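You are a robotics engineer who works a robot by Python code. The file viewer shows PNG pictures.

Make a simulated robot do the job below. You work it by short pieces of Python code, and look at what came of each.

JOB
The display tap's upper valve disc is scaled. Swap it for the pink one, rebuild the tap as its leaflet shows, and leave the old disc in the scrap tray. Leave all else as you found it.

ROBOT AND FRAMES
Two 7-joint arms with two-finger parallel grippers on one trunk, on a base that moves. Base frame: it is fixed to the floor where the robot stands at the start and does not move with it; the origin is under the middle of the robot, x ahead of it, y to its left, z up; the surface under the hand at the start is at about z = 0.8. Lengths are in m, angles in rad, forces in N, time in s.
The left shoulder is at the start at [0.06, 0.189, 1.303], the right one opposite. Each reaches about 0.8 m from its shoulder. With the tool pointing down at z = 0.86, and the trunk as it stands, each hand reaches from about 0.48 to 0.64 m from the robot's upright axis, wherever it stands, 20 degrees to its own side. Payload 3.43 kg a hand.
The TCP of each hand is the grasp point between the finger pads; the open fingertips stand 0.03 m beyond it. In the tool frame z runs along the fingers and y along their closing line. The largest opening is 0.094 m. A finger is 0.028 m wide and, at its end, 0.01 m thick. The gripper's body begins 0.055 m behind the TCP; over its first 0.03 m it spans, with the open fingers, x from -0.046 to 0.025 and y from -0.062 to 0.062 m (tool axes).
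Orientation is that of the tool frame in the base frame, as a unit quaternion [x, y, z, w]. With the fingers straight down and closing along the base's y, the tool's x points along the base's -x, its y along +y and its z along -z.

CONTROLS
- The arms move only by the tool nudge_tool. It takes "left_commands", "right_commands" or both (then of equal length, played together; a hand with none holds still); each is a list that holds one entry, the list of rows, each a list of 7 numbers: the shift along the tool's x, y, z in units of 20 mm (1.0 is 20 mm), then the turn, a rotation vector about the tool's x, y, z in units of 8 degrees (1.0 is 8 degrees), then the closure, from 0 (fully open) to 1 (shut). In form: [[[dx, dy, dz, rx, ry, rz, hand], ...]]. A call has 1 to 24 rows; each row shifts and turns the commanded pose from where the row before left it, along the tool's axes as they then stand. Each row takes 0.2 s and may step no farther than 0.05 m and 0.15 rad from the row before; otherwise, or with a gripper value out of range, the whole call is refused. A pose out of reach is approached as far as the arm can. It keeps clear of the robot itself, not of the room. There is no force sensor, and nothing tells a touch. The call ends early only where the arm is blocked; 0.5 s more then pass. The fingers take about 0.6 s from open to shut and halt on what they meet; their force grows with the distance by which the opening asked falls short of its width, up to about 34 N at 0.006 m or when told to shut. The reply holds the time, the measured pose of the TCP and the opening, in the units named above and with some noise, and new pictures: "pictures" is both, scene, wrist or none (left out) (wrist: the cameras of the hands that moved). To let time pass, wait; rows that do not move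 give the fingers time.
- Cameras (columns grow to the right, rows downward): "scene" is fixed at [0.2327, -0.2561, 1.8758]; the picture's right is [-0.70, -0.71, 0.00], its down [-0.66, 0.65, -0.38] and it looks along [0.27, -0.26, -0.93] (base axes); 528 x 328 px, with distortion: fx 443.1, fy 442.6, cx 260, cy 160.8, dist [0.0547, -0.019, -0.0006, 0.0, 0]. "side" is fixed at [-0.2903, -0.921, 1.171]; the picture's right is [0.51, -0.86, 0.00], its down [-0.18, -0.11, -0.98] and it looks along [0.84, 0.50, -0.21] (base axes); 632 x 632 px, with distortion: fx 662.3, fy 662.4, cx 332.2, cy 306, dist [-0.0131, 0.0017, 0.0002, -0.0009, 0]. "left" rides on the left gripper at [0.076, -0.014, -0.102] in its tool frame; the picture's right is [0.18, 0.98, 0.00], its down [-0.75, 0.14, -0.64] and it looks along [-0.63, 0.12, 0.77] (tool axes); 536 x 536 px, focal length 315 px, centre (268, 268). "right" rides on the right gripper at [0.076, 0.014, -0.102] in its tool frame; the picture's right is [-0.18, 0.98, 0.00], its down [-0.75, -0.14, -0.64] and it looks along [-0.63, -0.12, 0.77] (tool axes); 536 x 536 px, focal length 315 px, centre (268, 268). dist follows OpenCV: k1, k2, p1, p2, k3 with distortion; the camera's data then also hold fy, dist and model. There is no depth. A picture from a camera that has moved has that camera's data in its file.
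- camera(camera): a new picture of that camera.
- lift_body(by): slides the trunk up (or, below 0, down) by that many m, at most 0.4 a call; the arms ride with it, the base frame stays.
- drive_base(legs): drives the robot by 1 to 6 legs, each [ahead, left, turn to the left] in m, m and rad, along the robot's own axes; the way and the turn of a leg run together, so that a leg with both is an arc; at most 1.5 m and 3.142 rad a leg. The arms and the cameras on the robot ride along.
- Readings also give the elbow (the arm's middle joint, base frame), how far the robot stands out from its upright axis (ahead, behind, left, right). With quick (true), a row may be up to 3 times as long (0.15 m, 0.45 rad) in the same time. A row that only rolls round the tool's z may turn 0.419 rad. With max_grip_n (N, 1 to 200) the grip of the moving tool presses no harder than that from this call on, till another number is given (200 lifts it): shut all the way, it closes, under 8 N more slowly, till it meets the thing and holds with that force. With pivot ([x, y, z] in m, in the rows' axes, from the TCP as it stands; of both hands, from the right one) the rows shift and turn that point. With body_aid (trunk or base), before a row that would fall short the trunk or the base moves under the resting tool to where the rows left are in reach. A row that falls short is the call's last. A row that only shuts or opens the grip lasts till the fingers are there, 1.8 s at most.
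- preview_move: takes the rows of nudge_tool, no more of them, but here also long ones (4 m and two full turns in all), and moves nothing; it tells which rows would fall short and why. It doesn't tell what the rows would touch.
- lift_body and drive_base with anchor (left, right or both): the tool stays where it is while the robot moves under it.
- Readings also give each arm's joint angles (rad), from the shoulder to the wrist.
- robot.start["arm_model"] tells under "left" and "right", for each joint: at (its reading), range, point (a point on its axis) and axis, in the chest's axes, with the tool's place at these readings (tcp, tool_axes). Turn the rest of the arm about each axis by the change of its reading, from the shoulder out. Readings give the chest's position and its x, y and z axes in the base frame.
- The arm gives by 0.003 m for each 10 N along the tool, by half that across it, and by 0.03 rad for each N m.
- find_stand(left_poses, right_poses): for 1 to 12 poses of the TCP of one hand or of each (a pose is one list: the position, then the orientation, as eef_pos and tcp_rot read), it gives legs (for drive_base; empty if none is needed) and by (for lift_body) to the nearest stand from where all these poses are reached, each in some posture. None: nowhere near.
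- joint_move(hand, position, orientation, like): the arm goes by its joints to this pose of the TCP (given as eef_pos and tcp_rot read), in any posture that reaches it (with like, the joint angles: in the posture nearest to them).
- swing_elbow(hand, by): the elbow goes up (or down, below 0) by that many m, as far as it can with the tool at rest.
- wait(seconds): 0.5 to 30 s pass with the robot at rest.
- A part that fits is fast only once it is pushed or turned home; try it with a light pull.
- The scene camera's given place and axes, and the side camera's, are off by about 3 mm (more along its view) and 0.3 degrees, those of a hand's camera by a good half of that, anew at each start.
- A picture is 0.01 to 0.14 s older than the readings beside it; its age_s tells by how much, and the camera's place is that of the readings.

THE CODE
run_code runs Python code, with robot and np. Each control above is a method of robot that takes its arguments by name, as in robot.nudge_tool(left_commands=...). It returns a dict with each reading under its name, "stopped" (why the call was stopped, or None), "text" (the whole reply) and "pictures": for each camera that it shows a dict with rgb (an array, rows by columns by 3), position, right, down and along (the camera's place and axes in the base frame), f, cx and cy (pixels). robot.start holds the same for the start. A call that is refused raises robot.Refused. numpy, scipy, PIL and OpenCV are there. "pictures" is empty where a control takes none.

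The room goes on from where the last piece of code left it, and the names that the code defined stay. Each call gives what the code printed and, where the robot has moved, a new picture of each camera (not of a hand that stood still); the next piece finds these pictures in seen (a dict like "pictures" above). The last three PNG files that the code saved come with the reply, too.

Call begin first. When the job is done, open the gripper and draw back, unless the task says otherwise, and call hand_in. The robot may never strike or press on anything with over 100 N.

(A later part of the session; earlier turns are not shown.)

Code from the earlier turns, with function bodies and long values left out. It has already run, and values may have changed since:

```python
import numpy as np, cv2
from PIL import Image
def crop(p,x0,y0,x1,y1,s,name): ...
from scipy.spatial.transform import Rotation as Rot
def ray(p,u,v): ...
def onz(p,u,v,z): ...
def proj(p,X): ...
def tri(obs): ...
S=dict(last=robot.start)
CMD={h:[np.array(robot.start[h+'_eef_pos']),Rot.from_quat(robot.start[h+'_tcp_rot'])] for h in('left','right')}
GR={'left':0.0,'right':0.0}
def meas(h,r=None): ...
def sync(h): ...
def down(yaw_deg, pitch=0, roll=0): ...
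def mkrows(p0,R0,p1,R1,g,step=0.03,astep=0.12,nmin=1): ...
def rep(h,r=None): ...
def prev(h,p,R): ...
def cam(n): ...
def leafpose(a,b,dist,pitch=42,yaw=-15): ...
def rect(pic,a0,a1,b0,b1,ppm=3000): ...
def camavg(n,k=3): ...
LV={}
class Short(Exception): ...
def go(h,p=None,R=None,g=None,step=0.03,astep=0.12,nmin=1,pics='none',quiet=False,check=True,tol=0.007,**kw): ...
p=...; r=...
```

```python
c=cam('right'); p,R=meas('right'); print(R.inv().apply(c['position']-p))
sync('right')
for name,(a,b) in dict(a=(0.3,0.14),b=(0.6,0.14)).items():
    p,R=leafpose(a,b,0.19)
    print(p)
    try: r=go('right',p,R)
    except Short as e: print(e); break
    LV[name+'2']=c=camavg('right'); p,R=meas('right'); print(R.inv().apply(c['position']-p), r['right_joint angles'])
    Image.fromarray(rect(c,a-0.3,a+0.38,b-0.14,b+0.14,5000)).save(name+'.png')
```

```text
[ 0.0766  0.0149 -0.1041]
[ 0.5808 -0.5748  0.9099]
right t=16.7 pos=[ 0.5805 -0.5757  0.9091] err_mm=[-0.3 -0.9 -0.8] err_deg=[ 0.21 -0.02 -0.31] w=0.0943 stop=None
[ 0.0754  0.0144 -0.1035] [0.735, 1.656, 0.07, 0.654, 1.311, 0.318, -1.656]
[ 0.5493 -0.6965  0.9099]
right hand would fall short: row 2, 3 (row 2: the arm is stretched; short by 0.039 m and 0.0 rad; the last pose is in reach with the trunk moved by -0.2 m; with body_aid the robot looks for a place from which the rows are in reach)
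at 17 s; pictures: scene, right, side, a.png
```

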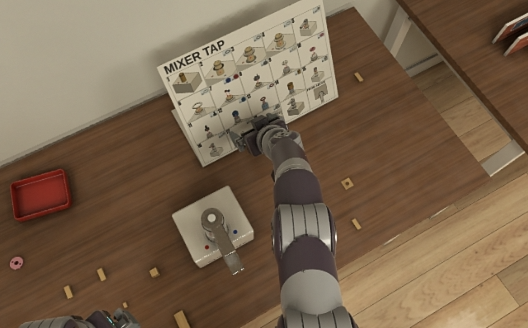

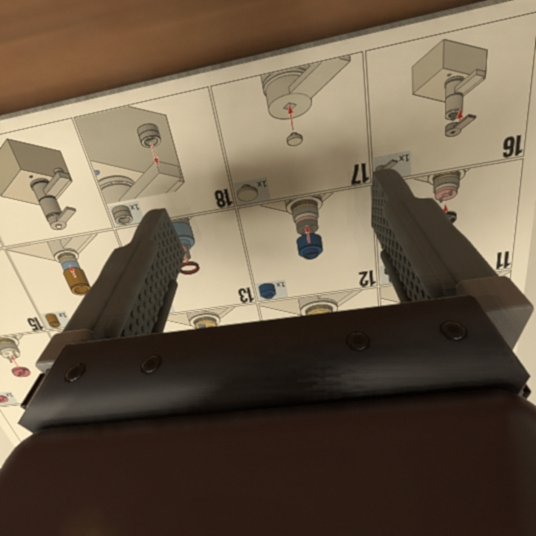

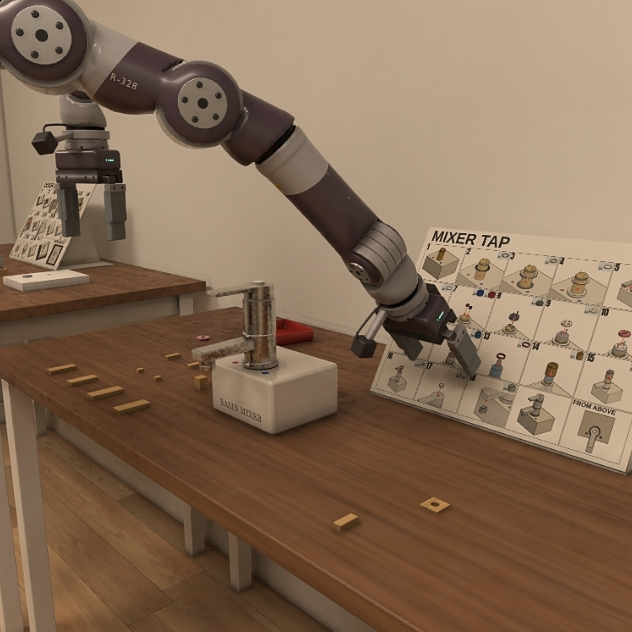

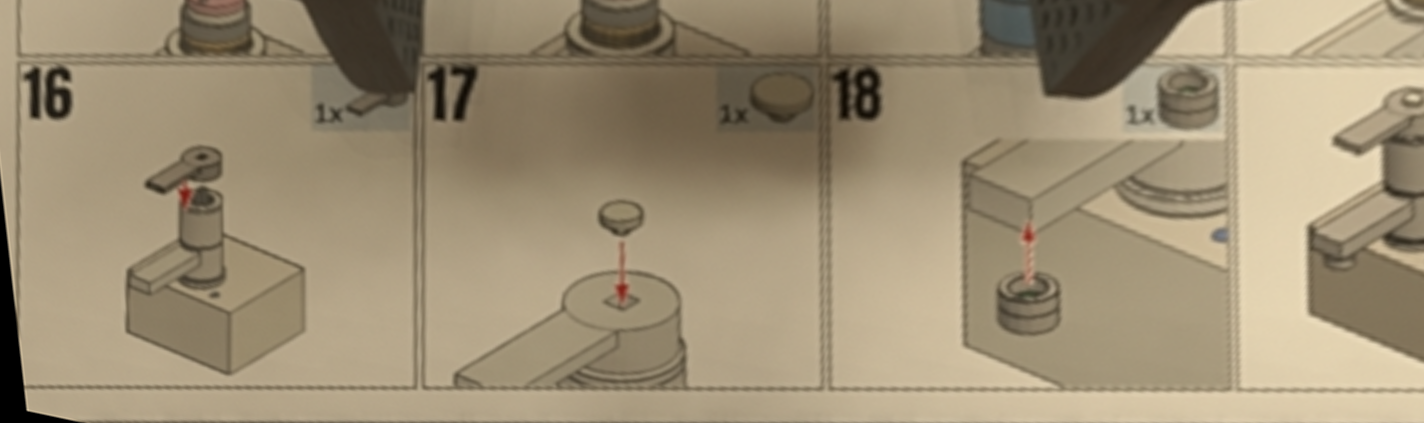

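```python
go('right',[0.50,-0.55,1.05],down(-15,30))
go('right',[0.44,-0.48,1.13],down(-15,0))
print(S['last']['right_joint angles'])
go('right',[0.4665,-0.346,1.09],down(-15.6,0))
print(S['last']['right_joint angles'])
c=camavg('right'); p,R=meas('right'); print(R.inv().apply(c['position']-p))
T0=c
crop(c,150,0,400,250,4,'a.png')
```

```text
right t=18.4 pos=[ 0.5009 -0.5495  1.0499] err_mm=[ 0.9  0.5 -0.1] err_deg=[-0.05 -0.17 -0.  ] w=0.0943 stop=None
right t=19.8 pos=[ 0.4407 -0.4768  1.1302] err_mm=[0.7 3.2 0.2] err_deg=[-0.23  0.03  0.05] w=0.0943 stop=None
[0.646, 0.853, -0.07, 1.559, -0.005, 0.796, -0.38]
right t=21.3 pos=[ 0.4685 -0.3464  1.0906] err_mm=[ 2.  -0.4  0.6] err_deg=[-0.02 -0.11  0.09] w=0.0943 stop=None
[0.367, 0.794, 0.033, 1.716, -0.002, 0.597, -0.093]
[ 0.0765  0.0145 -0.1049]
at 21 s; pictures: scene, right, side, a.png
```

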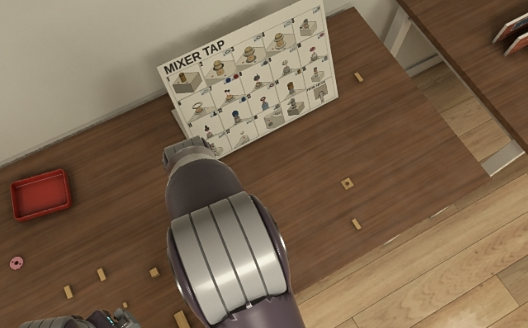

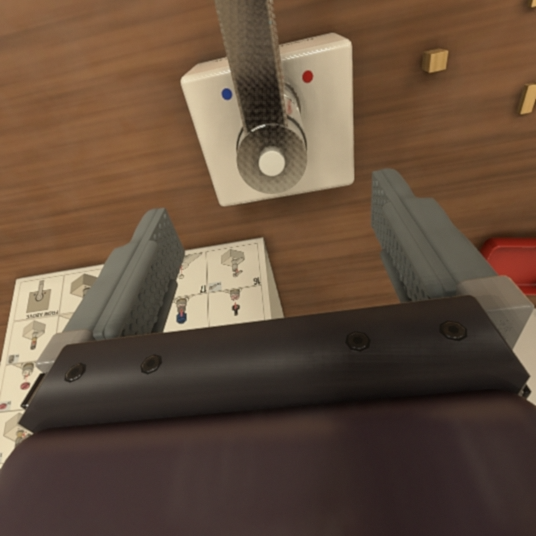

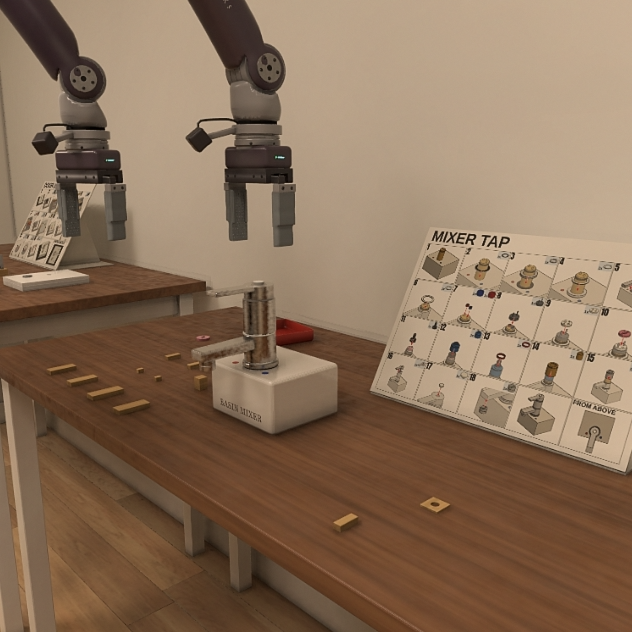

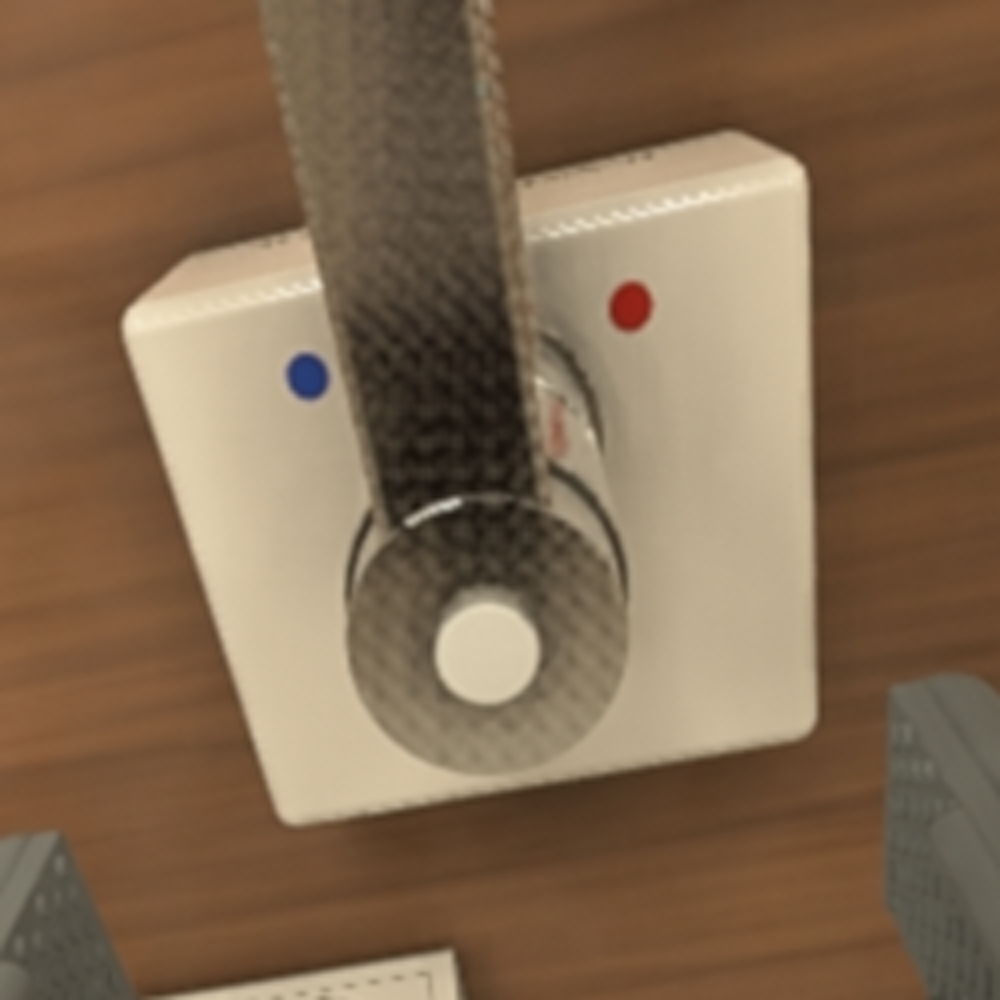

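```python
def shot(h,settle=True):
    r=robot.wait(seconds=0.5) if settle else S['last']
    S['last']=r
    c=cam(h); c=dict(c)
    c['p'],c['R']=meas(h,r); c['cp'],c['cR']=CMD[h][0].copy(),CMD[h][1]; c['q']=np.array(r[h+'_joint angles']); c['w']=r[h+'_gripper_width']
    c['chest']=np.array(r['chest position']); c['chax']=np.array(r['chest axes']); c['h']=h
    return c
CAL=[]
TAP=np.array([0.4665,-0.346])
poses=[(0,0,1.09,-15.6,0,0),(0,0,1.06,-15.6,0,0),(0.0,0.03,1.07,-15.6,0,0),(0,-0.04,1.07,-15.6,0,0),(-0.03,0,1.07,-15.6,0,0),(0,0,1.07,25,0,0),(0,0,1.07,65,0,0),(0,0,1.12,65,0,0),
       (0,0,1.07,-55,0,0),(0,0,1.07,-95,0,0),(0,0,1.12,-95,0,0),(-0.04,0.01,1.07,-15.6,15,0),(0.02,0.0,1.08,-15.6,-12,0),(0,0.03,1.08,-15.6,0,-15),(0,-0.03,1.08,-15.6,0,15),(0,0,1.09,-15.6,0,0)]
for dx,dy,z,yw,pt,rl in poses:
    try: go('right',[TAP[0]+dx,TAP[1]+dy,z],down(yw,pt,rl))
    except Short as e: print(e); continue
    c=shot('right'); CAL.append(c); print('   ',c['R'].inv().apply(c['position']-c['p']),(c['p']-c['cp'])*1000)
def sheet(ims,cols,name,s=1):
    H,W=ims[0].shape[:2]; rows=-(-len(ims)//cols); o=np.zeros((rows*H,cols*W,3),np.uint8)
    for i,m in enumerate(ims): o[i//cols*H:(i//cols+1)*H,i%cols*W:(i%cols+1)*W]=m
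    if s!=1: o=cv2.resize(o,None,fx=s,fy=s,interpolation=cv2.INTER_CUBIC)
    Image.fromarray(o).save(name)
sheet([c['rgb'][:320,80:460] for c in CAL],4,'a.png')
```

```text
right t=21.7 pos=[ 0.4687 -0.346   1.0908] err_mm=[2.2 0.  0.8] err_deg=[-0.02 -0.11  0.09] w=0.0943 stop=None
    [ 0.0764  0.0144 -0.1049] [ 2.1 -0.4  0.8]
right t=22.9 pos=[ 0.4683 -0.3473  1.0613] err_mm=[ 1.8 -1.3  1.3] err_deg=[-0.02 -0.11  0.09] w=0.0943 stop=None
    [ 0.077   0.0156 -0.1035] [ 2.9 -1.2  0.5]
right t=24.4 pos=[ 0.468  -0.317   1.0727] err_mm=[ 1.5 -1.   2.7] err_deg=[-0.02 -0.11  0.09] w=0.0943 stop=None
    [ 0.0756  0.016  -0.1021] [ 1.3 -0.5  2.9]
right t=26.0 pos=[ 0.4666 -0.3847  1.0711] err_mm=[0.1 1.3 1.1] err_deg=[ 0.2  -0.26 -0.03] w=0.0943 stop=None
    [ 0.0776  0.0132 -0.104 ] [-0.1  1.6  1.1]
right t=27.4 pos=[ 0.4362 -0.3464  1.0686] err_mm=[-0.3 -0.4 -1.4] err_deg=[-0.02 -0.11  0.09] w=0.0943 stop=None
    [ 0.0777  0.0141 -0.1045] [-0.6  0.1 -0.9]
right t=29.6 pos=[ 0.4654 -0.3467  1.0701] err_mm=[-1.1 -0.7  0.1] err_deg=[-0.14  0.09 -0.04] w=0.0943 stop=None
    [ 0.0742  0.0161 -0.102 ] [-1.6 -0.5  0.3]
right t=31.9 pos=[ 0.467  -0.347   1.0705] err_mm=[ 0.5 -1.   0.5] err_deg=[-0.25 -0.03 -0.  ] w=0.0943 stop=None
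    [ 0.0755  0.0152 -0.1018] [ 0.4 -1.   0.5]
right t=33.3 pos=[ 0.4666 -0.3463  1.1196] err_mm=[ 0.1 -0.3 -0.4] err_deg=[-0.16  0.04 -0.07] w=0.0943 stop=None
    [ 0.0764  0.0147 -0.1027] [0.8 1.3 0.4]
right t=37.8 pos=[ 0.4675 -0.3457  1.0687] err_mm=[ 1.   0.3 -1.3] err_deg=[ 0.11  0.2  -0.28] w=0.0943 stop=None
    [ 0.0769  0.0133 -0.1033] [ 0.9  0.1 -1.1]
right t=39.8 pos=[ 0.4666 -0.3462  1.071 ] err_mm=[ 0.1 -0.2  1. ] err_deg=[ 0.17  0.15 -0.03] w=0.0943 stop=None
    [ 0.0771  0.0142 -0.1019] [ 0.  -0.1  1. ]
right t=41.1 pos=[ 0.4667 -0.3464  1.1203] err_mm=[ 0.2 -0.4  0.3] err_deg=[ 0.    0.   -0.43] w=0.0943 stop=None
    [ 0.0776  0.0134 -0.1031] [ 0.1 -0.2  0.1]
right t=44.4 pos=[ 0.4273 -0.3359  1.0711] err_mm=[0.8 0.1 1.1] err_deg=[ 0.19 -0.11 -0.03] w=0.0943 stop=None
    [ 0.0767  0.0146 -0.1024] [ 0.9 -0.   0.8]
right t=46.5 pos=[ 0.4867 -0.3452  1.0799] err_mm=[ 0.2  0.8 -0.1] err_deg=[ 0.08  0.04 -0.24] w=0.0943 stop=None
    [ 0.0773  0.0128 -0.1028] [ 0.1  1.1 -0.4]
right t=48.1 pos=[ 0.4671 -0.3153  1.081 ] err_mm=[0.6 0.7 1. ] err_deg=[ 0.   -0.2  -0.03] w=0.0943 stop=None
    [ 0.0756  0.015  -0.1019] [0.8 1.1 0.6]
right t=50.1 pos=[ 0.4672 -0.3789  1.0802] err_mm=[ 0.7 -2.9  0.2] err_deg=[ 0.21  0.06 -0.04] w=0.0943 stop=None
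    [ 0.0774  0.0159 -0.102 ] [ 0.6 -2.6  0.2]
right t=51.7 pos=[ 0.4675 -0.3465  1.0901] err_mm=[ 1.  -0.5  0.1] err_deg=[ 0.31 -0.27 -0.14] w=0.0943 stop=None
    [ 0.0768  0.016  -0.1029] [ 1.  -0.2  0.2]
at 52 s; pictures: scene, side, a.png
```

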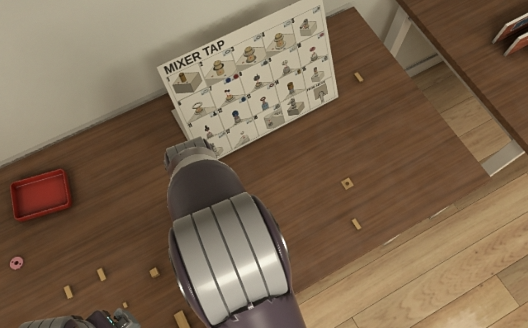

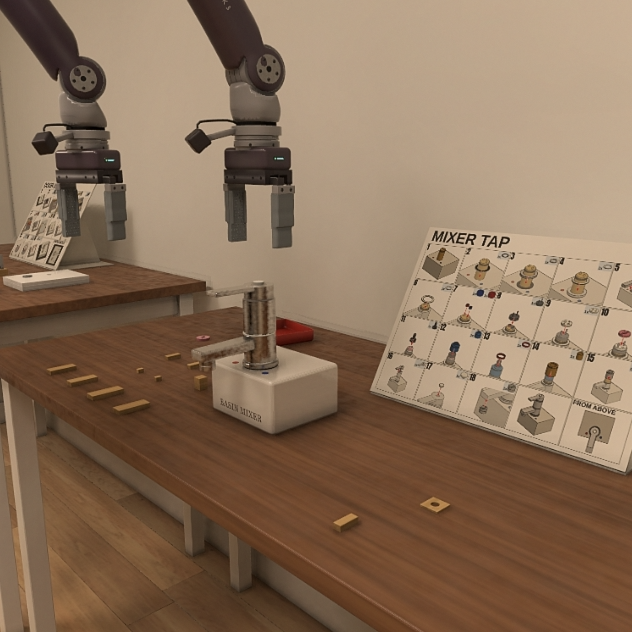

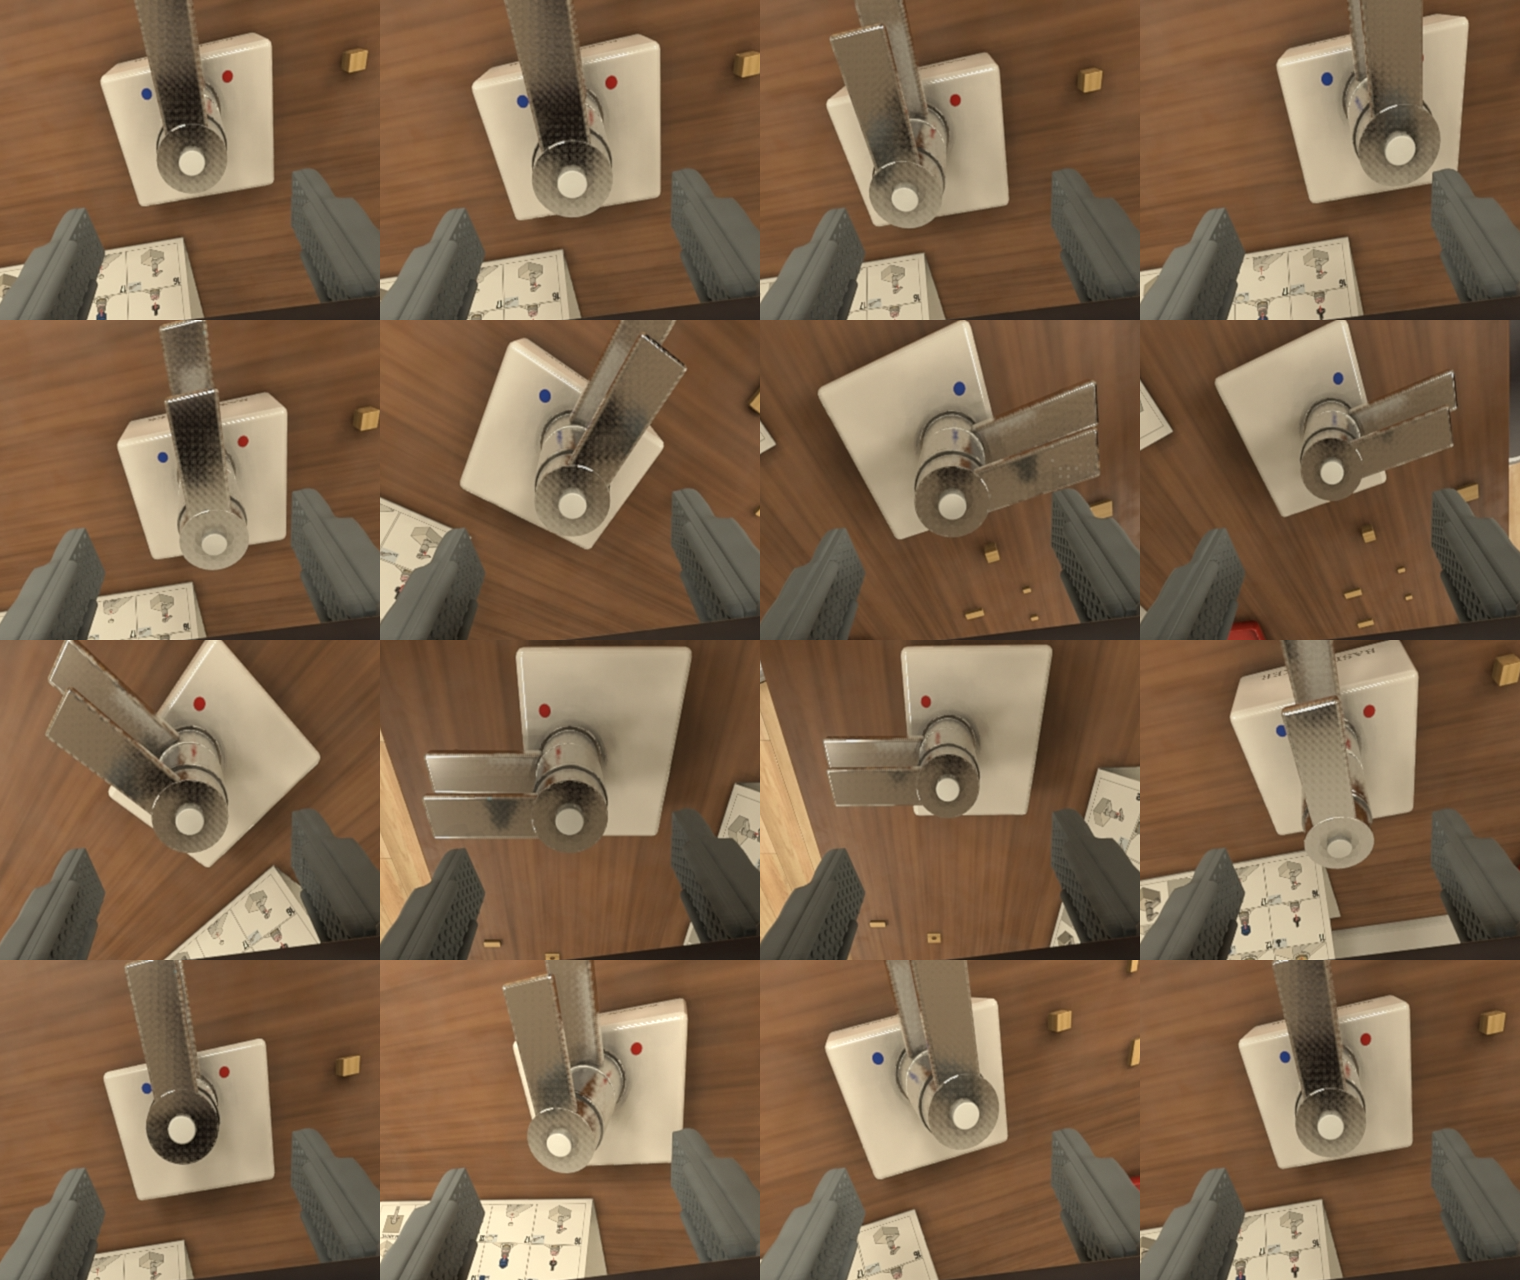

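```python
def camR(c): 
    M=np.stack([c['right'],c['down'],c['along']],1); return Rot.from_matrix(M)
for c in CAL:
    print(np.round(c['cR'].inv().apply(c['position']-c['cp'])*1000,1), np.round(np.degrees((c['cR'].inv()*camR(c)).as_rotvec()),2), np.round(np.degrees((c['R'].inv()*camR(c)).as_rotvec()),2), c['chest'])
def blob(c,uv,score,rad=9):
    u,v=int(round(uv[0])),int(round(uv[1]))
    if not(rad<=u<536-rad and rad<=v<536-rad): return None
    w=score[v-rad:v+rad+1,u-rad:u+rad+1]
    yy,xx=np.mgrid[-rad:rad+1,-rad:rad+1]
    hi=np.percentile(w,93); lo=np.median(w[(xx**2+yy**2)>(rad-1)**2])
    m=np.clip((w-lo)/(hi-lo+1e-9),0,1); m=np.clip((m-0.25)/0.5,0,1)*((xx**2+yy**2)<=rad*rad)
    return np.array([u+(m*xx).sum()/m.sum(),v+(m*yy).sum()/m.sum()]),m.sum(),hi-lo
blue={0:(146,94),1:(142,101),3:(187,79),4:(162,137),5:(165,76),6:(199,68),7:(198,58),14:(118,98),15:(145,97)}
red={0:(227,76),1:(231,82),2:(195,100),4:(243,121),8:(199,64),9:(165,71),10:(166,62),11:(229,71),12:(224,112),13:(256,88),15:(226,79)}
OB=[]
for nm,d in(('b',blue),('r',red)):
    for i,(u,v) in d.items():
        im=CAL[i]['rgb'].astype(float); sc=-im[...,1]
        uv,a,ct=blob(CAL[i],(u+80,v),sc,8); OB.append((nm,i,uv)); print(nm,i,uv,round(a),round(ct))
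```

```text
[  74.5   14.4 -105.6] [-28.98 -34.93  96.1 ] [-28.85 -34.88  96.19] [ 0.002  -0.0029  1.3083]
[  74.1   15.  -103.9] [-29.09 -34.93  96.09] [-28.96 -34.89  96.18] [ 0.0023 -0.003   1.3083]
[  74.5   15.8 -104.9] [-28.98 -34.93  96.08] [-28.86 -34.89  96.17] [ 0.002  -0.0026  1.3083]
[  78.3   14.6 -104.9] [-28.95 -34.9   96.03] [-28.82 -34.86  96.12] [ 0.0016 -0.0014  1.3081]
[  78.5   13.9 -103.4] [-29.04 -34.87  96.16] [-28.91 -34.83  96.25] [ 0.003  -0.002   1.3083]
[  75.6   16.5 -102.5] [-28.69 -35.03  96.29] [-28.81 -35.07  96.09] [ 0.0033 -0.0022  1.3083]
[  76.    14.6 -102.5] [-28.75 -34.89  96.17] [-28.93 -34.96  96.09] [ 0.0032 -0.0021  1.3083]
[  74.6   14.7 -103.3] [-28.8  -34.9   96.13] [-28.98 -34.96  96.06] [ 0.0031 -0.0021  1.3083]
[  76.4   14.4 -102.2] [-28.7  -34.85  96.04] [-28.86 -34.75  96.06] [ 0.0032 -0.0021  1.3083]
[  76.9   14.3 -102.9] [-28.77 -35.01  95.91] [-28.96 -34.93  96.2 ] [ 0.0032 -0.0021  1.3083]
[  77.3   14.1 -103.2] [-28.85 -34.93  96.36] [-28.95 -34.78  95.96] [ 0.003  -0.002   1.3083]
[  75.6   14.6 -103. ] [-28.97 -35.    96.39] [-28.77 -35.14  96.09] [ 0.0016 -0.0024  1.3057]
[  77.3   14.  -102.5] [-28.98 -34.81  96.52] [-29.   -34.86  96.25] [ 0.0012 -0.0011  1.3046]
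[  75.    15.9 -102.9] [-29.08 -34.77  96.16] [-29.04 -34.91  96.05] [ 0.0024 -0.0021  1.3057]
[  75.9   13.8 -102.9] [-28.81 -34.94  96.12] [-28.87 -34.98  95.91] [ 0.0023 -0.0019  1.3057]
[  75.9   15.7 -103.1] [-29.32 -34.66  96.31] [-29.04 -34.85  96.06] [ 0.0022 -0.0018  1.3057]
b 0 [226.3519  93.5256] 95 114
b 1 [222.8148 100.8968] 124 112
b 3 [266.7228  78.5377] 119 99
b 4 [242.4532 136.8996] 86 110
b 5 [244.5823  75.5762] 121 107
b 6 [278.8799  68.2809] 128 100
b 7 [277.7189  58.1028] 97 97
b 14 [197.5257  98.043 ] 109 112
b 15 [224.6237  96.6075] 95 109
r 0 [306.9358  76.0643] 102 130
r 1 [310.7072  82.0685] 123 123
r 2 [274.7983  99.8163] 101 123
r 4 [322.4878 120.9992] 92 127
r 8 [278.9814  63.4864] 125 124
r 9 [244.3125  70.3924] 121 110
r 10 [245.5116  61.3161] 91 112
r 11 [308.6078  70.8577] 115 121
r 12 [303.7692 111.7019] 91 123
r 13 [335.8842  88.3188] 110 142
r 15 [305.1145  78.9505] 102 126
at 52 s; pictures: none, as the robot has not moved
```

```python
from scipy.optimize import least_squares
from scipy.ndimage import map_coordinates, gaussian_filter
AM=robot.start['arm_model']
def fk(h,q,chest,chax):
    m=AM[h]; R=Rot.identity(); t=np.zeros(3)
    for i in range(7):
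        a=np.array(m['axis'][i]); a/=np.linalg.norm(a); pt=np.array(m['point'][i])
        Ri=Rot.from_rotvec(a*(q[i]-m['at'][i])); ti=pt-Ri.apply(pt)
        t=t+R.apply(ti); R=R*Ri
    p=R.apply(m['tcp'])+t; Rt=R*Rot.from_matrix(np.array(m['tool_axes']).T)
    C=Rot.from_matrix(np.array(chax).T)
    return chest+C.apply(p),C*Rt
for c in CAL:
    c['fp'],c['fR']=fk('right',c['q'],c['chest'],c['chax'])
    print(np.round((c['fp']-c['cp'])*1000,1),np.round((c['p']-c['cp'])*1000,1),np.round(c['fR'].inv().apply(c['position']-c['fp'])*1000,1),np.round(np.degrees((c['fR'].inv()*camR(c)).as_rotvec()),2))
capuv=[(191,162),(192,184),(144,198),(260,149),(214,223),(192,185),(192,185),(192,151),(189,181),(189,181),(188,149),(199,207),(181,168),(179,183),(206,154),(191,164)]
ims=[]
for i,c in enumerate(CAL):
    u,v=capuv[i];u+=80
    ims.append(cv2.resize(c['rgb'][v-25:v+25,u-25:u+25],None,fx=6,fy=6,interpolation=cv2.INTER_CUBIC))
sheet(ims,4,'a.png')
```

```text
[ 0.8 -0.6  3.9] [ 2.1 -0.4  0.8] [  74.9   14.8 -102.1] [-28.73 -34.7   96.24]
[ 1.2 -0.7  2.3] [ 2.9 -1.2  0.5] [  75.1   15.5 -101.8] [-28.94 -34.81  96.21]
[-0.5  0.6  3.4] [ 1.3 -0.5  2.9] [  73.5   15.3 -101.7] [-28.83 -34.78  96.14]
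[-2.9  2.4  3.1] [-0.1  1.6  1.1] [  74.6   13.  -102. ] [-28.81 -34.75  96.09]
[-1.9  0.7  2.5] [-0.6  0.1 -0.9] [  76.    13.7 -101.2] [-28.85 -34.66  96.23]
[-1.8  0.8  2.9] [-1.6 -0.5  0.3] [ 74.4  14.3 -99.6] [-28.97 -34.75  96.22]
[-0.7  0.7  2. ] [ 0.4 -1.   0.5] [  76.6   13.1 -100.3] [-29.03 -34.83  96.03]
[-0.1  2.2  1.7] [0.8 1.3 0.4] [  76.9   13.3 -101.4] [-29.05 -34.93  96.06]
[-0.2  1.1  1.3] [ 0.9  0.1 -1.1] [  75.3   13.8 -100.9] [-28.71 -34.8   95.93]
[-1.2  1.5  1.8] [ 0.  -0.1  1. ] [  75.6   15.5 -101.1] [-28.89 -34.93  96.03]
[-0.   0.9  2.2] [ 0.1 -0.2  0.1] [  76.6   13.8 -101. ] [-28.86 -34.9   95.85]
[-0.5  0.7  2.6] [ 0.9 -0.   0.8] [  75.4   13.8 -100.5] [-28.82 -34.77  96.13]
[-3.4  2.4 -0. ] [ 0.1  1.1 -0.4] [  73.5   12.5 -103.3] [-28.88 -34.83  96.12]
[-0.8  1.5  1.9] [0.8 1.1 0.6] [  73.7   15.3 -100.8] [-28.89 -34.77  96.03]
[-2.5  1.1  1.4] [ 0.6 -2.6  0.2] [  73.3   12.9 -101.6] [-28.94 -34.89  96.08]
[-0.7  0.9  1.4] [ 1.  -0.2  0.2] [  74.5   15.4 -102. ] [-28.89 -34.66  96.21]
at 52 s; pictures: a.png
```

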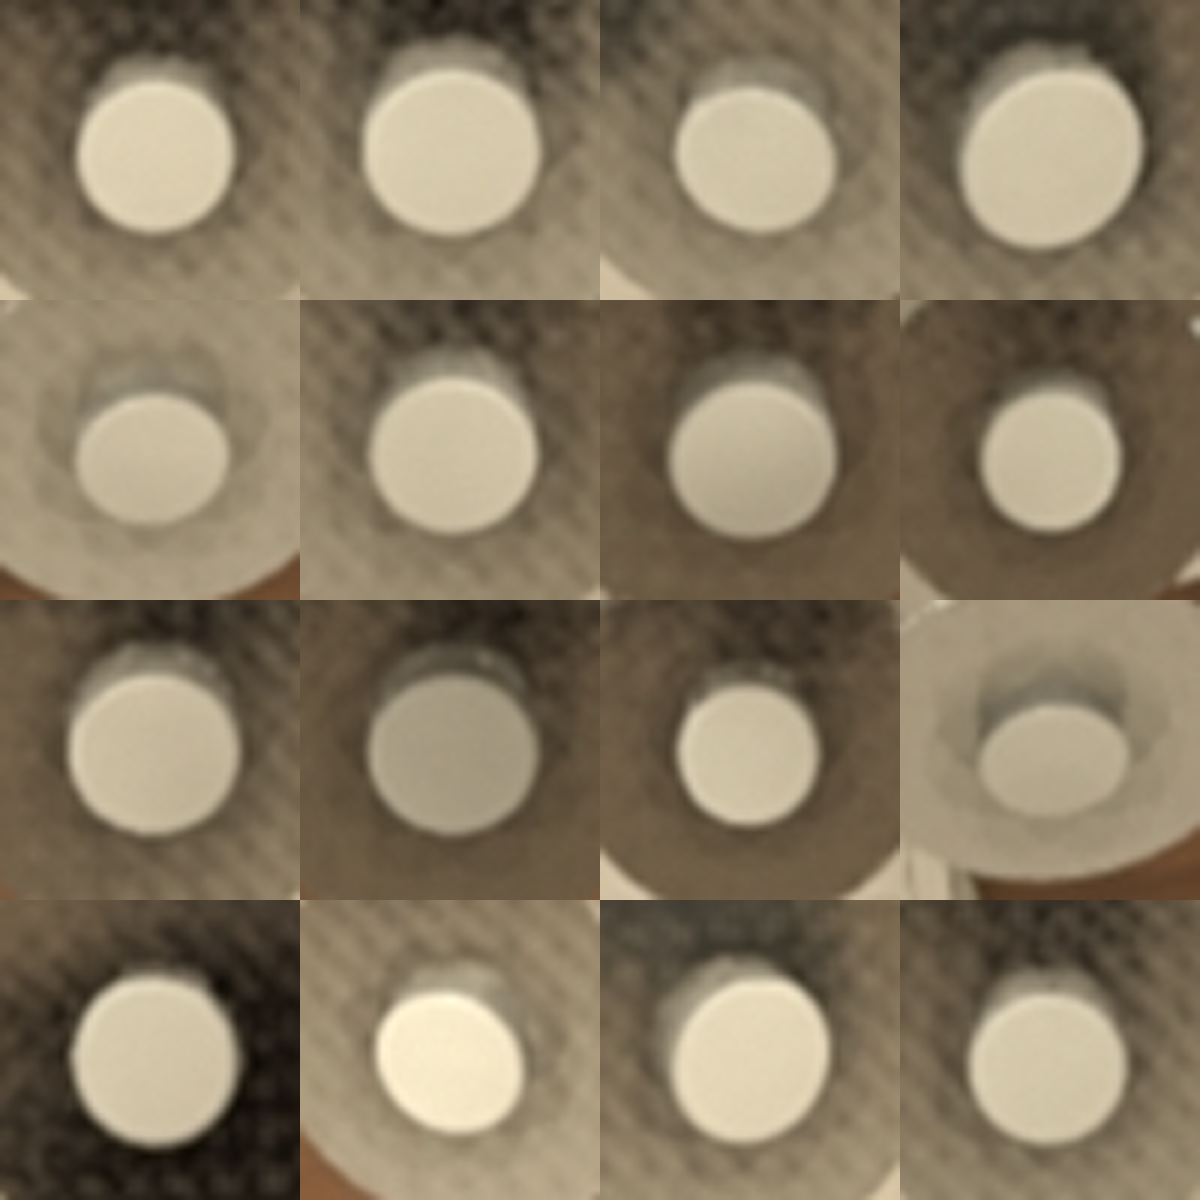

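```python
OB=[o for o in OB if o[0]!='c']
for i,c in enumerate(CAL):
    u,v=capuv[i];u+=80; g=gaussian_filter(c['rgb'].astype(float).mean(2),0.5)
    pts=[]
    for a in np.linspace(0,2*np.pi,48,endpoint=False):
        rr=np.arange(7,18,0.1); pr=map_coordinates(g,[v+1+rr*np.sin(a),u+rr*np.cos(a)],order=3)
        k=np.argmin(np.gradient(pr)); pts.append((u+rr[k]*np.cos(a),v+1+rr[k]*np.sin(a)))
    pts=np.array(pts,np.float32); e=cv2.fitEllipse(pts); OB.append(('c',i,np.array(e[0]))); print(i,np.round(e[0],2),np.round(e[1],1))
M0R=Rot.from_rotvec(np.radians([-28.9,-34.89,96.1])); M0p=np.array([0.0765,0.0147,-0.1028])
def mk(c,pos,R):
    M=R.as_matrix(); return dict(rgb=c['rgb'],position=pos,right=M[:,0],down=M[:,1],along=M[:,2],f=c['f'],cx=c['cx'],cy=c['cy'])
def src(c,k):
    if k=='cam': 
        R=camR(c)*M0R.inv(); return c['position']-R.apply(M0p),R
    return {'eef':(c['p'],c['R']),'cmd':(c['cp'],c['cR']),'fk':(c['fp'],c['fR'])}[k]
def resid(x,k):
    X={'b':x[0:3],'r':x[3:6],'c':x[6:9]}; out=[]
    for nm,i,uv in OB:
        c=CAL[i]; p,R=src(c,k)
        pc=mk(c,p+R.apply(M0p+x[9:12]),R*M0R*Rot.from_rotvec(x[12:15]))
        out+=list(proj(pc,X[nm])-uv)
    return np.array(out+list(x[9:12]/0.002*0.3)+list(x[12:15]/0.004*0.3))
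for k in('cam','eef','cmd','fk'):
    x0=np.array([0.43,-0.37,0.87,0.45,-0.3,0.87,0.4665,-0.346,1.006,0,0,0,0,0,0])
    s=least_squares(resid,x0,args=(k,)); print(k,'rms',np.sqrt(np.mean(s.fun[:-6]**2)),s.x[:9],s.x[9:12]*1000,np.degrees(s.x[12:]))
```

```text
0 [271.42 162.51] [25.1 26.3]
1 [271.75 183.78] [27.5 29.7]
2 [224.36 198.99] [23.5 27.2]
3 [339.92 149.77] [27.5 32.6]
4 [293.86 224.03] [21.4 25.3]
5 [272.07 185.33] [25.8 27.8]
6 [272.07 186.13] [25.8 27.9]
7 [271.68 152.3 ] [23.1 23.3]
8 [269.17 181.17] [26.5 28.6]
9 [268.97 181.28] [26.3 28.1]
10 [267.19 149.28] [23.2 23.5]
11 [279.15 208.24] [18.3 24.6]
12 [261.33 169.27] [27.4 28.4]
13 [258.44 184.54] [22.  25.7]
14 [285.72 155.19] [24.8 28.7]
15 [270.08 166.51] [25.  26.4]
cam rms 0.8828088153981267 [ 0.4373 -0.3725  0.8776  0.4566 -0.3031  0.8805  0.4659 -0.3434  1.0056] [ 1.3007  0.1733 -0.7755] [-0.1946 -0.2774  0.411 ]
eef rms 0.8131706177935609 [ 0.4382 -0.3735  0.8775  0.4563 -0.305   0.8808  0.4662 -0.3444  1.0039] [-1.4685 -1.0324  4.5281] [ 0.0173 -0.1301  0.0234]
cmd rms 1.5252933686708208 [ 0.4376 -0.3732  0.8836  0.4555 -0.3052  0.8797  0.4657 -0.3443  1.0062] [ 0.1923 -1.9451  0.3859] [-0.2597  0.4506 -0.5303]
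fk rms 0.9633339442833228 [ 0.4368 -0.372   0.8897  0.4563 -0.3044  0.8854  0.4652 -0.3432  1.0109] [-2.6844 -0.7675  0.3086] [ 0.0945 -0.1671  0.1193]
at 52 s; pictures: none, as the robot has not moved
```

```python
def src2(c,w,wr):
    ks=('cam','eef','cmd','fk'); ps=[src(c,k) for k in ks]
    p=sum(wi*a[0] for wi,a in zip(w,ps)); R0=ps[0][1]
    R=R0*Rot.from_rotvec(sum(wi*(R0.inv()*a[1]).as_rotvec() for wi,a in zip(wr,ps)))
    return p,R
def resid2(x):
    X={'b':x[0:3],'r':x[3:6],'c':x[6:9]}; out=[]; w=[1-x[15:18].sum(),*x[15:18]]; wr=[1-x[18:21].sum(),*x[18:21]]
    PC=[]
    for c in CAL:
        p,R=src2(c,w,wr); PC.append(mk(c,p+R.apply(M0p+x[9:12]),R*M0R*Rot.from_rotvec(x[12:15])))
    for nm,i,uv in OB: out+=list(proj(PC[i],X[nm])-uv)
    return np.array(out+list(x[9:12]/0.002*0.3)+list(x[12:15]/0.004*0.3)+[(x[2]-x[5])*1e4])
x0=np.array([0.43,-0.37,0.87,0.45,-0.3,0.87,0.4665,-0.346,1.006,0,0,0,0,0,0,.3,0,.3,.3,0,.3])
s=least_squares(resid2,x0); print('rms',np.sqrt(np.mean(s.fun[:-7]**2)),s.x[:9],s.x[9:12]*1000,np.degrees(s.x[12:15]),s.x[15:])
for (nm,i,uv),e in zip(OB,s.fun[:-7].reshape(-1,2)): print(nm,i,np.round(e,2),end='; ')
```

```text
rms 0.47462331800507757 [ 0.4376 -0.3729  0.8823  0.4562 -0.3046  0.8823  0.4658 -0.3439  1.0064] [-0.8293 -0.7902  1.9587] [-0.1104 -0.0742 -0.0069] [ 0.3214  0.1472  0.235   1.1074 -0.1014  0.3957]
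b 0 [0.28 0.07]; b 1 [-0.18  0.84]; b 3 [0.19 0.57]; b 4 [ 0.29 -0.36]; b 5 [-0.22 -0.35]; b 6 [0.59 0.11]; b 7 [-0.22 -0.03]; b 14 [-0.29 -0.67]; b 15 [-0.    0.01]; r 0 [ 0.08 -0.2 ]; r 1 [0.01 0.5 ]; r 2 [ 0.22 -0.13]; r 4 [ 0.35 -0.62]; r 8 [ 0.18 -0.75]; r 9 [-0.17  0.01]; r 10 [-0.06  0.46]; r 11 [-0.3   0.06]; r 12 [0.08 1.04]; r 13 [-0.37  0.44]; r 15 [-0.27 -0.5 ]; c 0 [0.   0.11]; c 1 [-0.12  0.85]; c 2 [0.39 0.18]; c 3 [-0.29  0.91]; c 4 [ 0.14 -0.15]; c 5 [ 0.04 -0.67]; c 6 [0.78 0.08]; c 7 [-0.26 -0.54]; c 8 [ 0.3  -0.58]; c 9 [-0.58 -0.47]; c 10 [ 0.3  -0.19]; c 11 [0.4  0.29]; c 12 [-0.31  1.19]; c 13 [-0.56  0.63]; c 14 [ 0.02 -1.73]; c 15 [-0.38 -0.43];
at 52 s; pictures: none, as the robot has not moved
```

```python
XR=s.x.copy()
E1=np.array([np.cos(np.radians(-15.2)),np.sin(np.radians(-15.2)),0]);E2=np.array([-E1[1],E1[0],0]);EZ=np.array([0,0,1.])
YAW=-15.2
def W(u,v,z): return E1*u+E2*v+EZ*z
def U(p): p=np.array(p); return np.array([p@E1,p@E2,p[2]])
print(U(XR[6:9]))
sync('left')
go('left',[0.36,0.0,1.10],down(0,-35))
c=cam('left')
```

```text
[ 0.5397 -0.2097  1.0064]
Traceback (most recent call last):
  File "code15", line 9, in <module>
    go('left',[0.36,0.0,1.10],down(0,-35))
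    ~~^^^^^^^^^^^^^^^^^^^^^^^^^^^^^^^^^^^^
  File "code6", line 10, in go
    if 'every row is in reach' not in pr['text']: raise Short(pr['text'])
                                                  ^^^^^^^^^^^^^^^^^^^^^^^
Short: left hand would fall short: row 3, 4 (row 3: joint 6 at its end (1 is at the shoulder); short by 0.008 m and 0.07 rad; the last pose is in reach with the trunk moved by 0.05 m; with body_aid the robot looks for a place from which the rows are in reach)
at 52 s; pictures: scene, side
```

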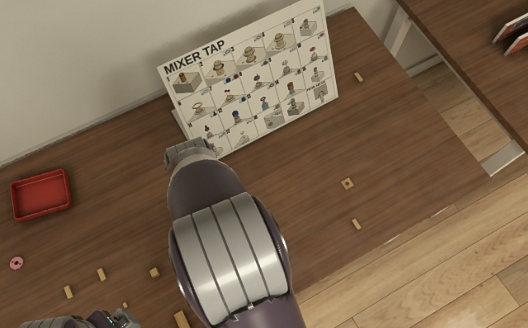

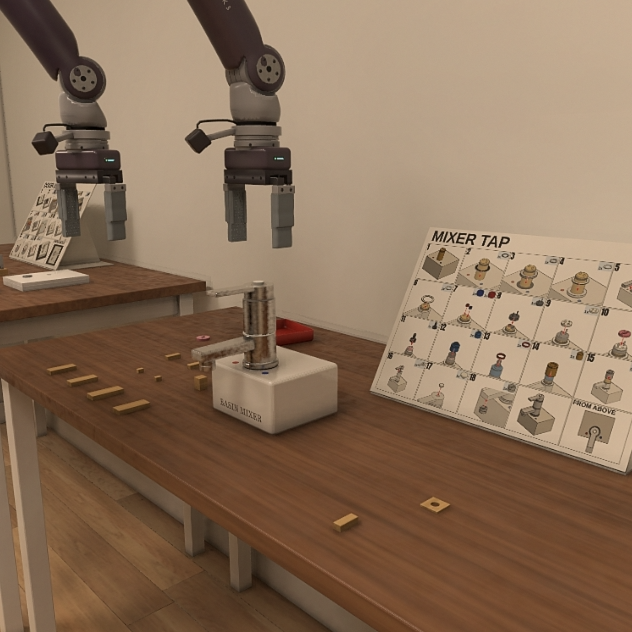

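```python
go('left',[0.36,0.1,1.10],down(0,0))
print(S['last']['text'])
for y in(-140,140): prev('left',[0.36,0.1,1.10],down(y,0))
```

```text
left t=54.5 pos=[0.3593 0.1013 1.0981] err_mm=[-0.7  1.3 -1.9] err_deg=[-0.23  0.11 -0.11] w=0.094 stop=None
time_s: 54.5
left_eef_pos: [0.3593, 0.1013, 1.0981]
left_tcp_rot: [0.001, 1.0, -0.002, -0.001]
left_gripper_width: 0.094
left_joint angles: [-0.284, 0.38, 0.346, 2.087, 0.012, 0.326, 0.271]
left_elbow: [0.2423, 0.1318, 1.5512]
right_eef_pos: [0.4674, -0.3461, 1.0903]
right_tcp_rot: [0.137, 0.991, 0.003, 0.001]
right_gripper_width: 0.0943
right_joint angles: [0.37, 0.794, 0.024, 1.724, 0.012, 0.595, -0.106]
right_elbow: [0.296, -0.2789, 1.5016]
left joints allow a turn about the tool's z of: [3.142, -2.618]
trunk travel left (down, up): [-0.88, 0.11]
robot x, y, heading: [-0.0005, 0.0004, -0.002]
stands out: [0.519, 0.23, 0.269, 0.41]
chest position: [0.0022, -0.0004, 1.3048]
chest axes: [[1.0, 0.0, -0.0017], [0.0, 1.0, 0.0007], [0.0017, -0.0007, 1.0]]
every row is in reach
every row is in reach
at 54 s; pictures: scene, left, side
```

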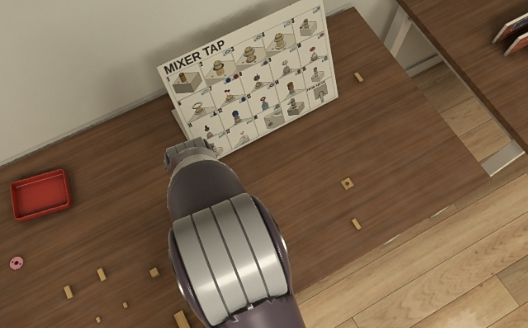

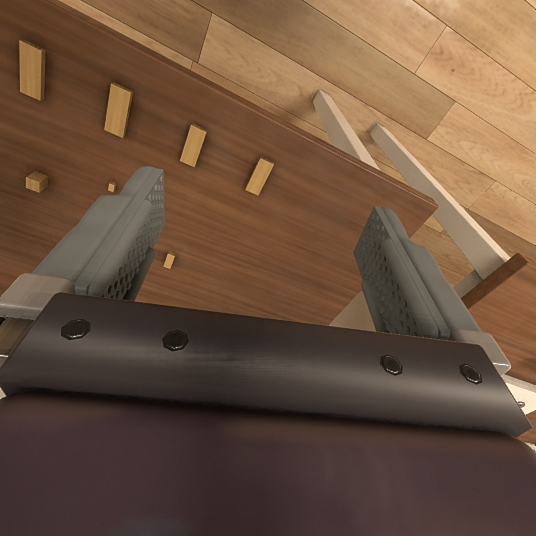

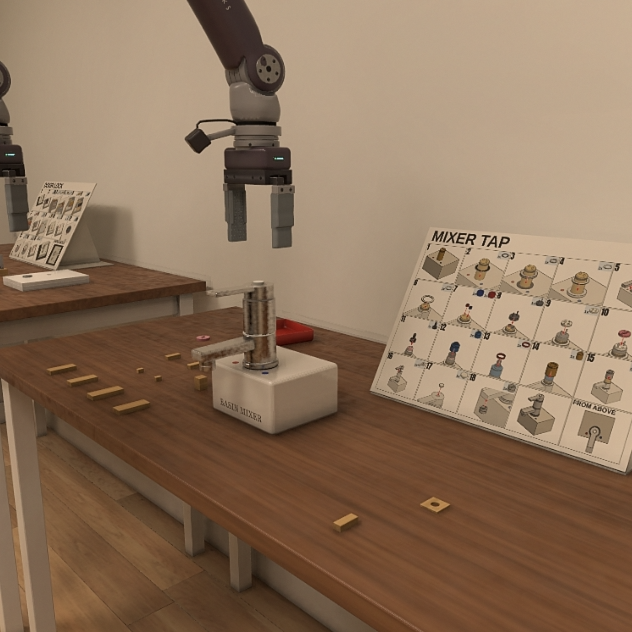

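```python
go('left',[0.36,0.1,1.10],down(-140,0))
c=cam('left'); BK=c
```

```text
left t=59.1 pos=[0.3595 0.1012 1.099 ] err_mm=[-0.5  1.2 -1. ] err_deg=[-0.15  0.07 -0.01] w=0.094 stop=None
at 59 s; pictures: scene, left, side
```

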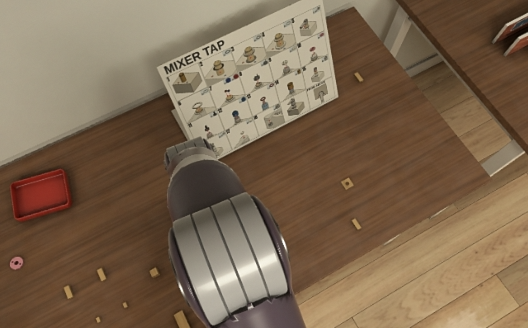

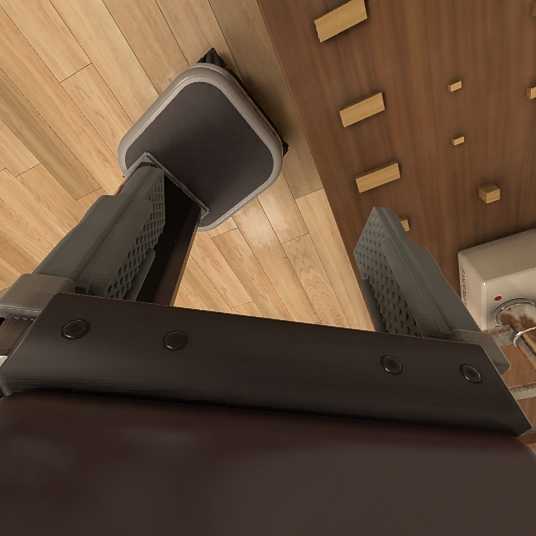

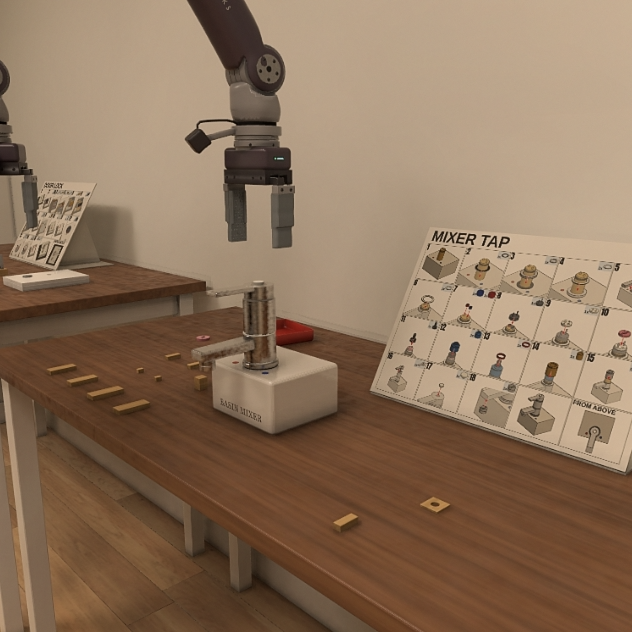

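```python
go('left',[0.36,0.15,1.12],down(0,0))
go('right',[0.40,-0.33,1.13],down(0,0))
r=robot.drive_base(legs=[[0,0,-0.263],[0.15,-0.07,0]]); S['last']=r; print(r['text']); sync('left'); sync('right')
```

```text
left t=63.7 pos=[0.3589 0.1522 1.1217] err_mm=[-1.1  2.2  1.7] err_deg=[-0.34  0.23  0.  ] w=0.094 stop=None
right t=64.9 pos=[ 0.3998 -0.3285  1.1295] err_mm=[-0.2  1.5 -0.5] err_deg=[ 0.23 -0.11 -0.23] w=0.0943 stop=None
time_s: 67.9
left_eef_pos: [0.5122, -0.0514, 1.1213]
left_tcp_rot: [0.132, 0.991, -0.003, -0.002]
left_gripper_width: 0.094
left_joint angles: [-0.119, 0.257, 0.38, 2.108, 0.012, 0.396, 0.103]
left_elbow: [0.3828, 0.0035, 1.566]
right_eef_pos: [0.428, -0.5258, 1.1293]
right_tcp_rot: [0.132, 0.991, 0.001, 0.0]
right_gripper_width: 0.0943
right_joint angles: [0.391, 0.531, 0.068, 2.014, 0.009, 0.529, -0.394]
right_elbow: [0.2956, -0.4248, 1.5516]
trunk travel left (down, up): [-0.876, 0.114]
robot x, y, heading: [0.1253, -0.1054, -0.264]
stands out: [0.452, 0.264, 0.262, 0.39]
chest position: [0.1278, -0.1062, 1.3017]
chest axes: [[0.9663, -0.2573, -0.0015], [0.2573, 0.9663, 0.0005], [0.0013, -0.0008, 1.0]]
at 68 s; pictures: scene, right, left, side
```

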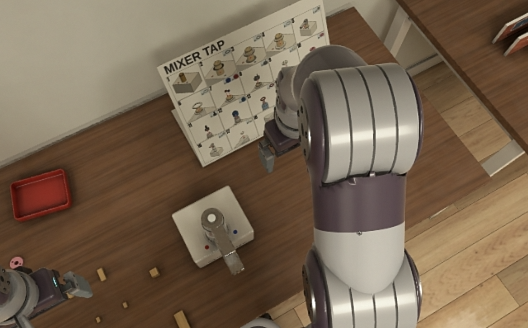

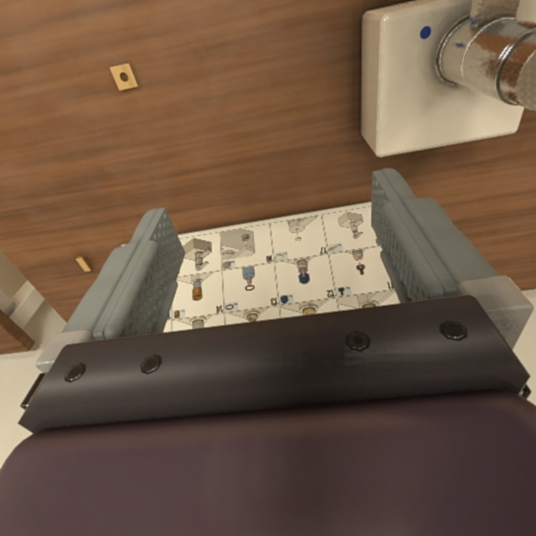

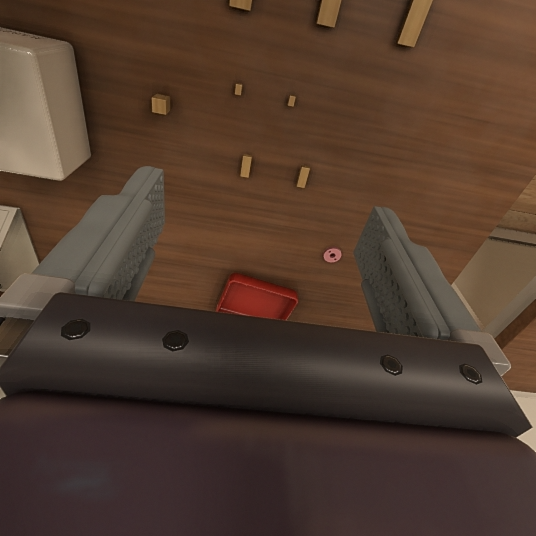

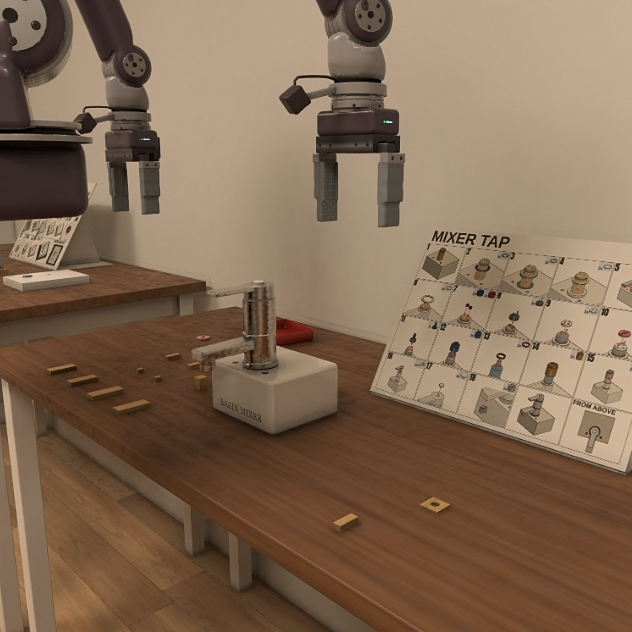

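```python
D0=down(YAW)
def pv(h,pts,R=None):
    p0,R0=CMD[h]; rows=[]
    for p in pts:
        R1=R if R is not None else D0
        rows+=mkrows(p0,R0,np.array(p),R1,0,0.1,0.5); p0,R0=np.array(p),R1
    print(h,[np.round(U(p),3) for p in pts][-1],robot.preview_move(**{h+'_commands':[rows[:24]]})['text'])
pv('right',[W(.54,-.21,1.12),W(.54,-.21,0.95)])
pv('right',[W(.514,-.558,1.0),W(.514,-.558,0.83)])
pv('right',[W(.415,-.52,1.0),W(.415,-.52,0.83)])
pv('right',[W(.63,-.38,1.0),W(.63,-.38,0.83)])
pv('right',[W(.63,-.50,1.0),W(.63,-.5,0.83)])
pv('right',[W(.43,-.38,1.0),W(.43,-.38,0.83)])
pv('left',[W(.725,.235,1.0),W(.725,.235,0.83)])
pv('left',[W(.605,.07,1.0),W(.605,.07,0.83)])
pv('left',[W(.54,-.21,1.12),W(.54,-.21,0.95)])
pv('left',[W(.85,.133,1.0),W(.85,.133,0.85)],down(YAW,30))
```

```text
right [ 0.54 -0.21  0.95] every row is in reach
right [ 0.514 -0.558  0.83 ] every row is in reach
right [ 0.415 -0.52   0.83 ] every row is in reach
right [ 0.63 -0.38  0.83] every row is in reach
right [ 0.63 -0.5   0.83] every row is in reach
right [ 0.43 -0.38  0.83] every row is in reach
left [0.725 0.235 0.83 ] every row is in reach
left [0.605 0.07  0.83 ] every row is in reach
left [ 0.54 -0.21  0.95] every row is in reach
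left [0.85  0.133 0.85 ] left hand would fall short: row 6 (row 6: the arm is stretched; short by 0.019 m and 0.0 rad; the last pose is in reach with the trunk moved by -0.15 m; with body_aid the robot looks for a place from which the rows are in reach)
at 68 s; pictures: scene, side
```

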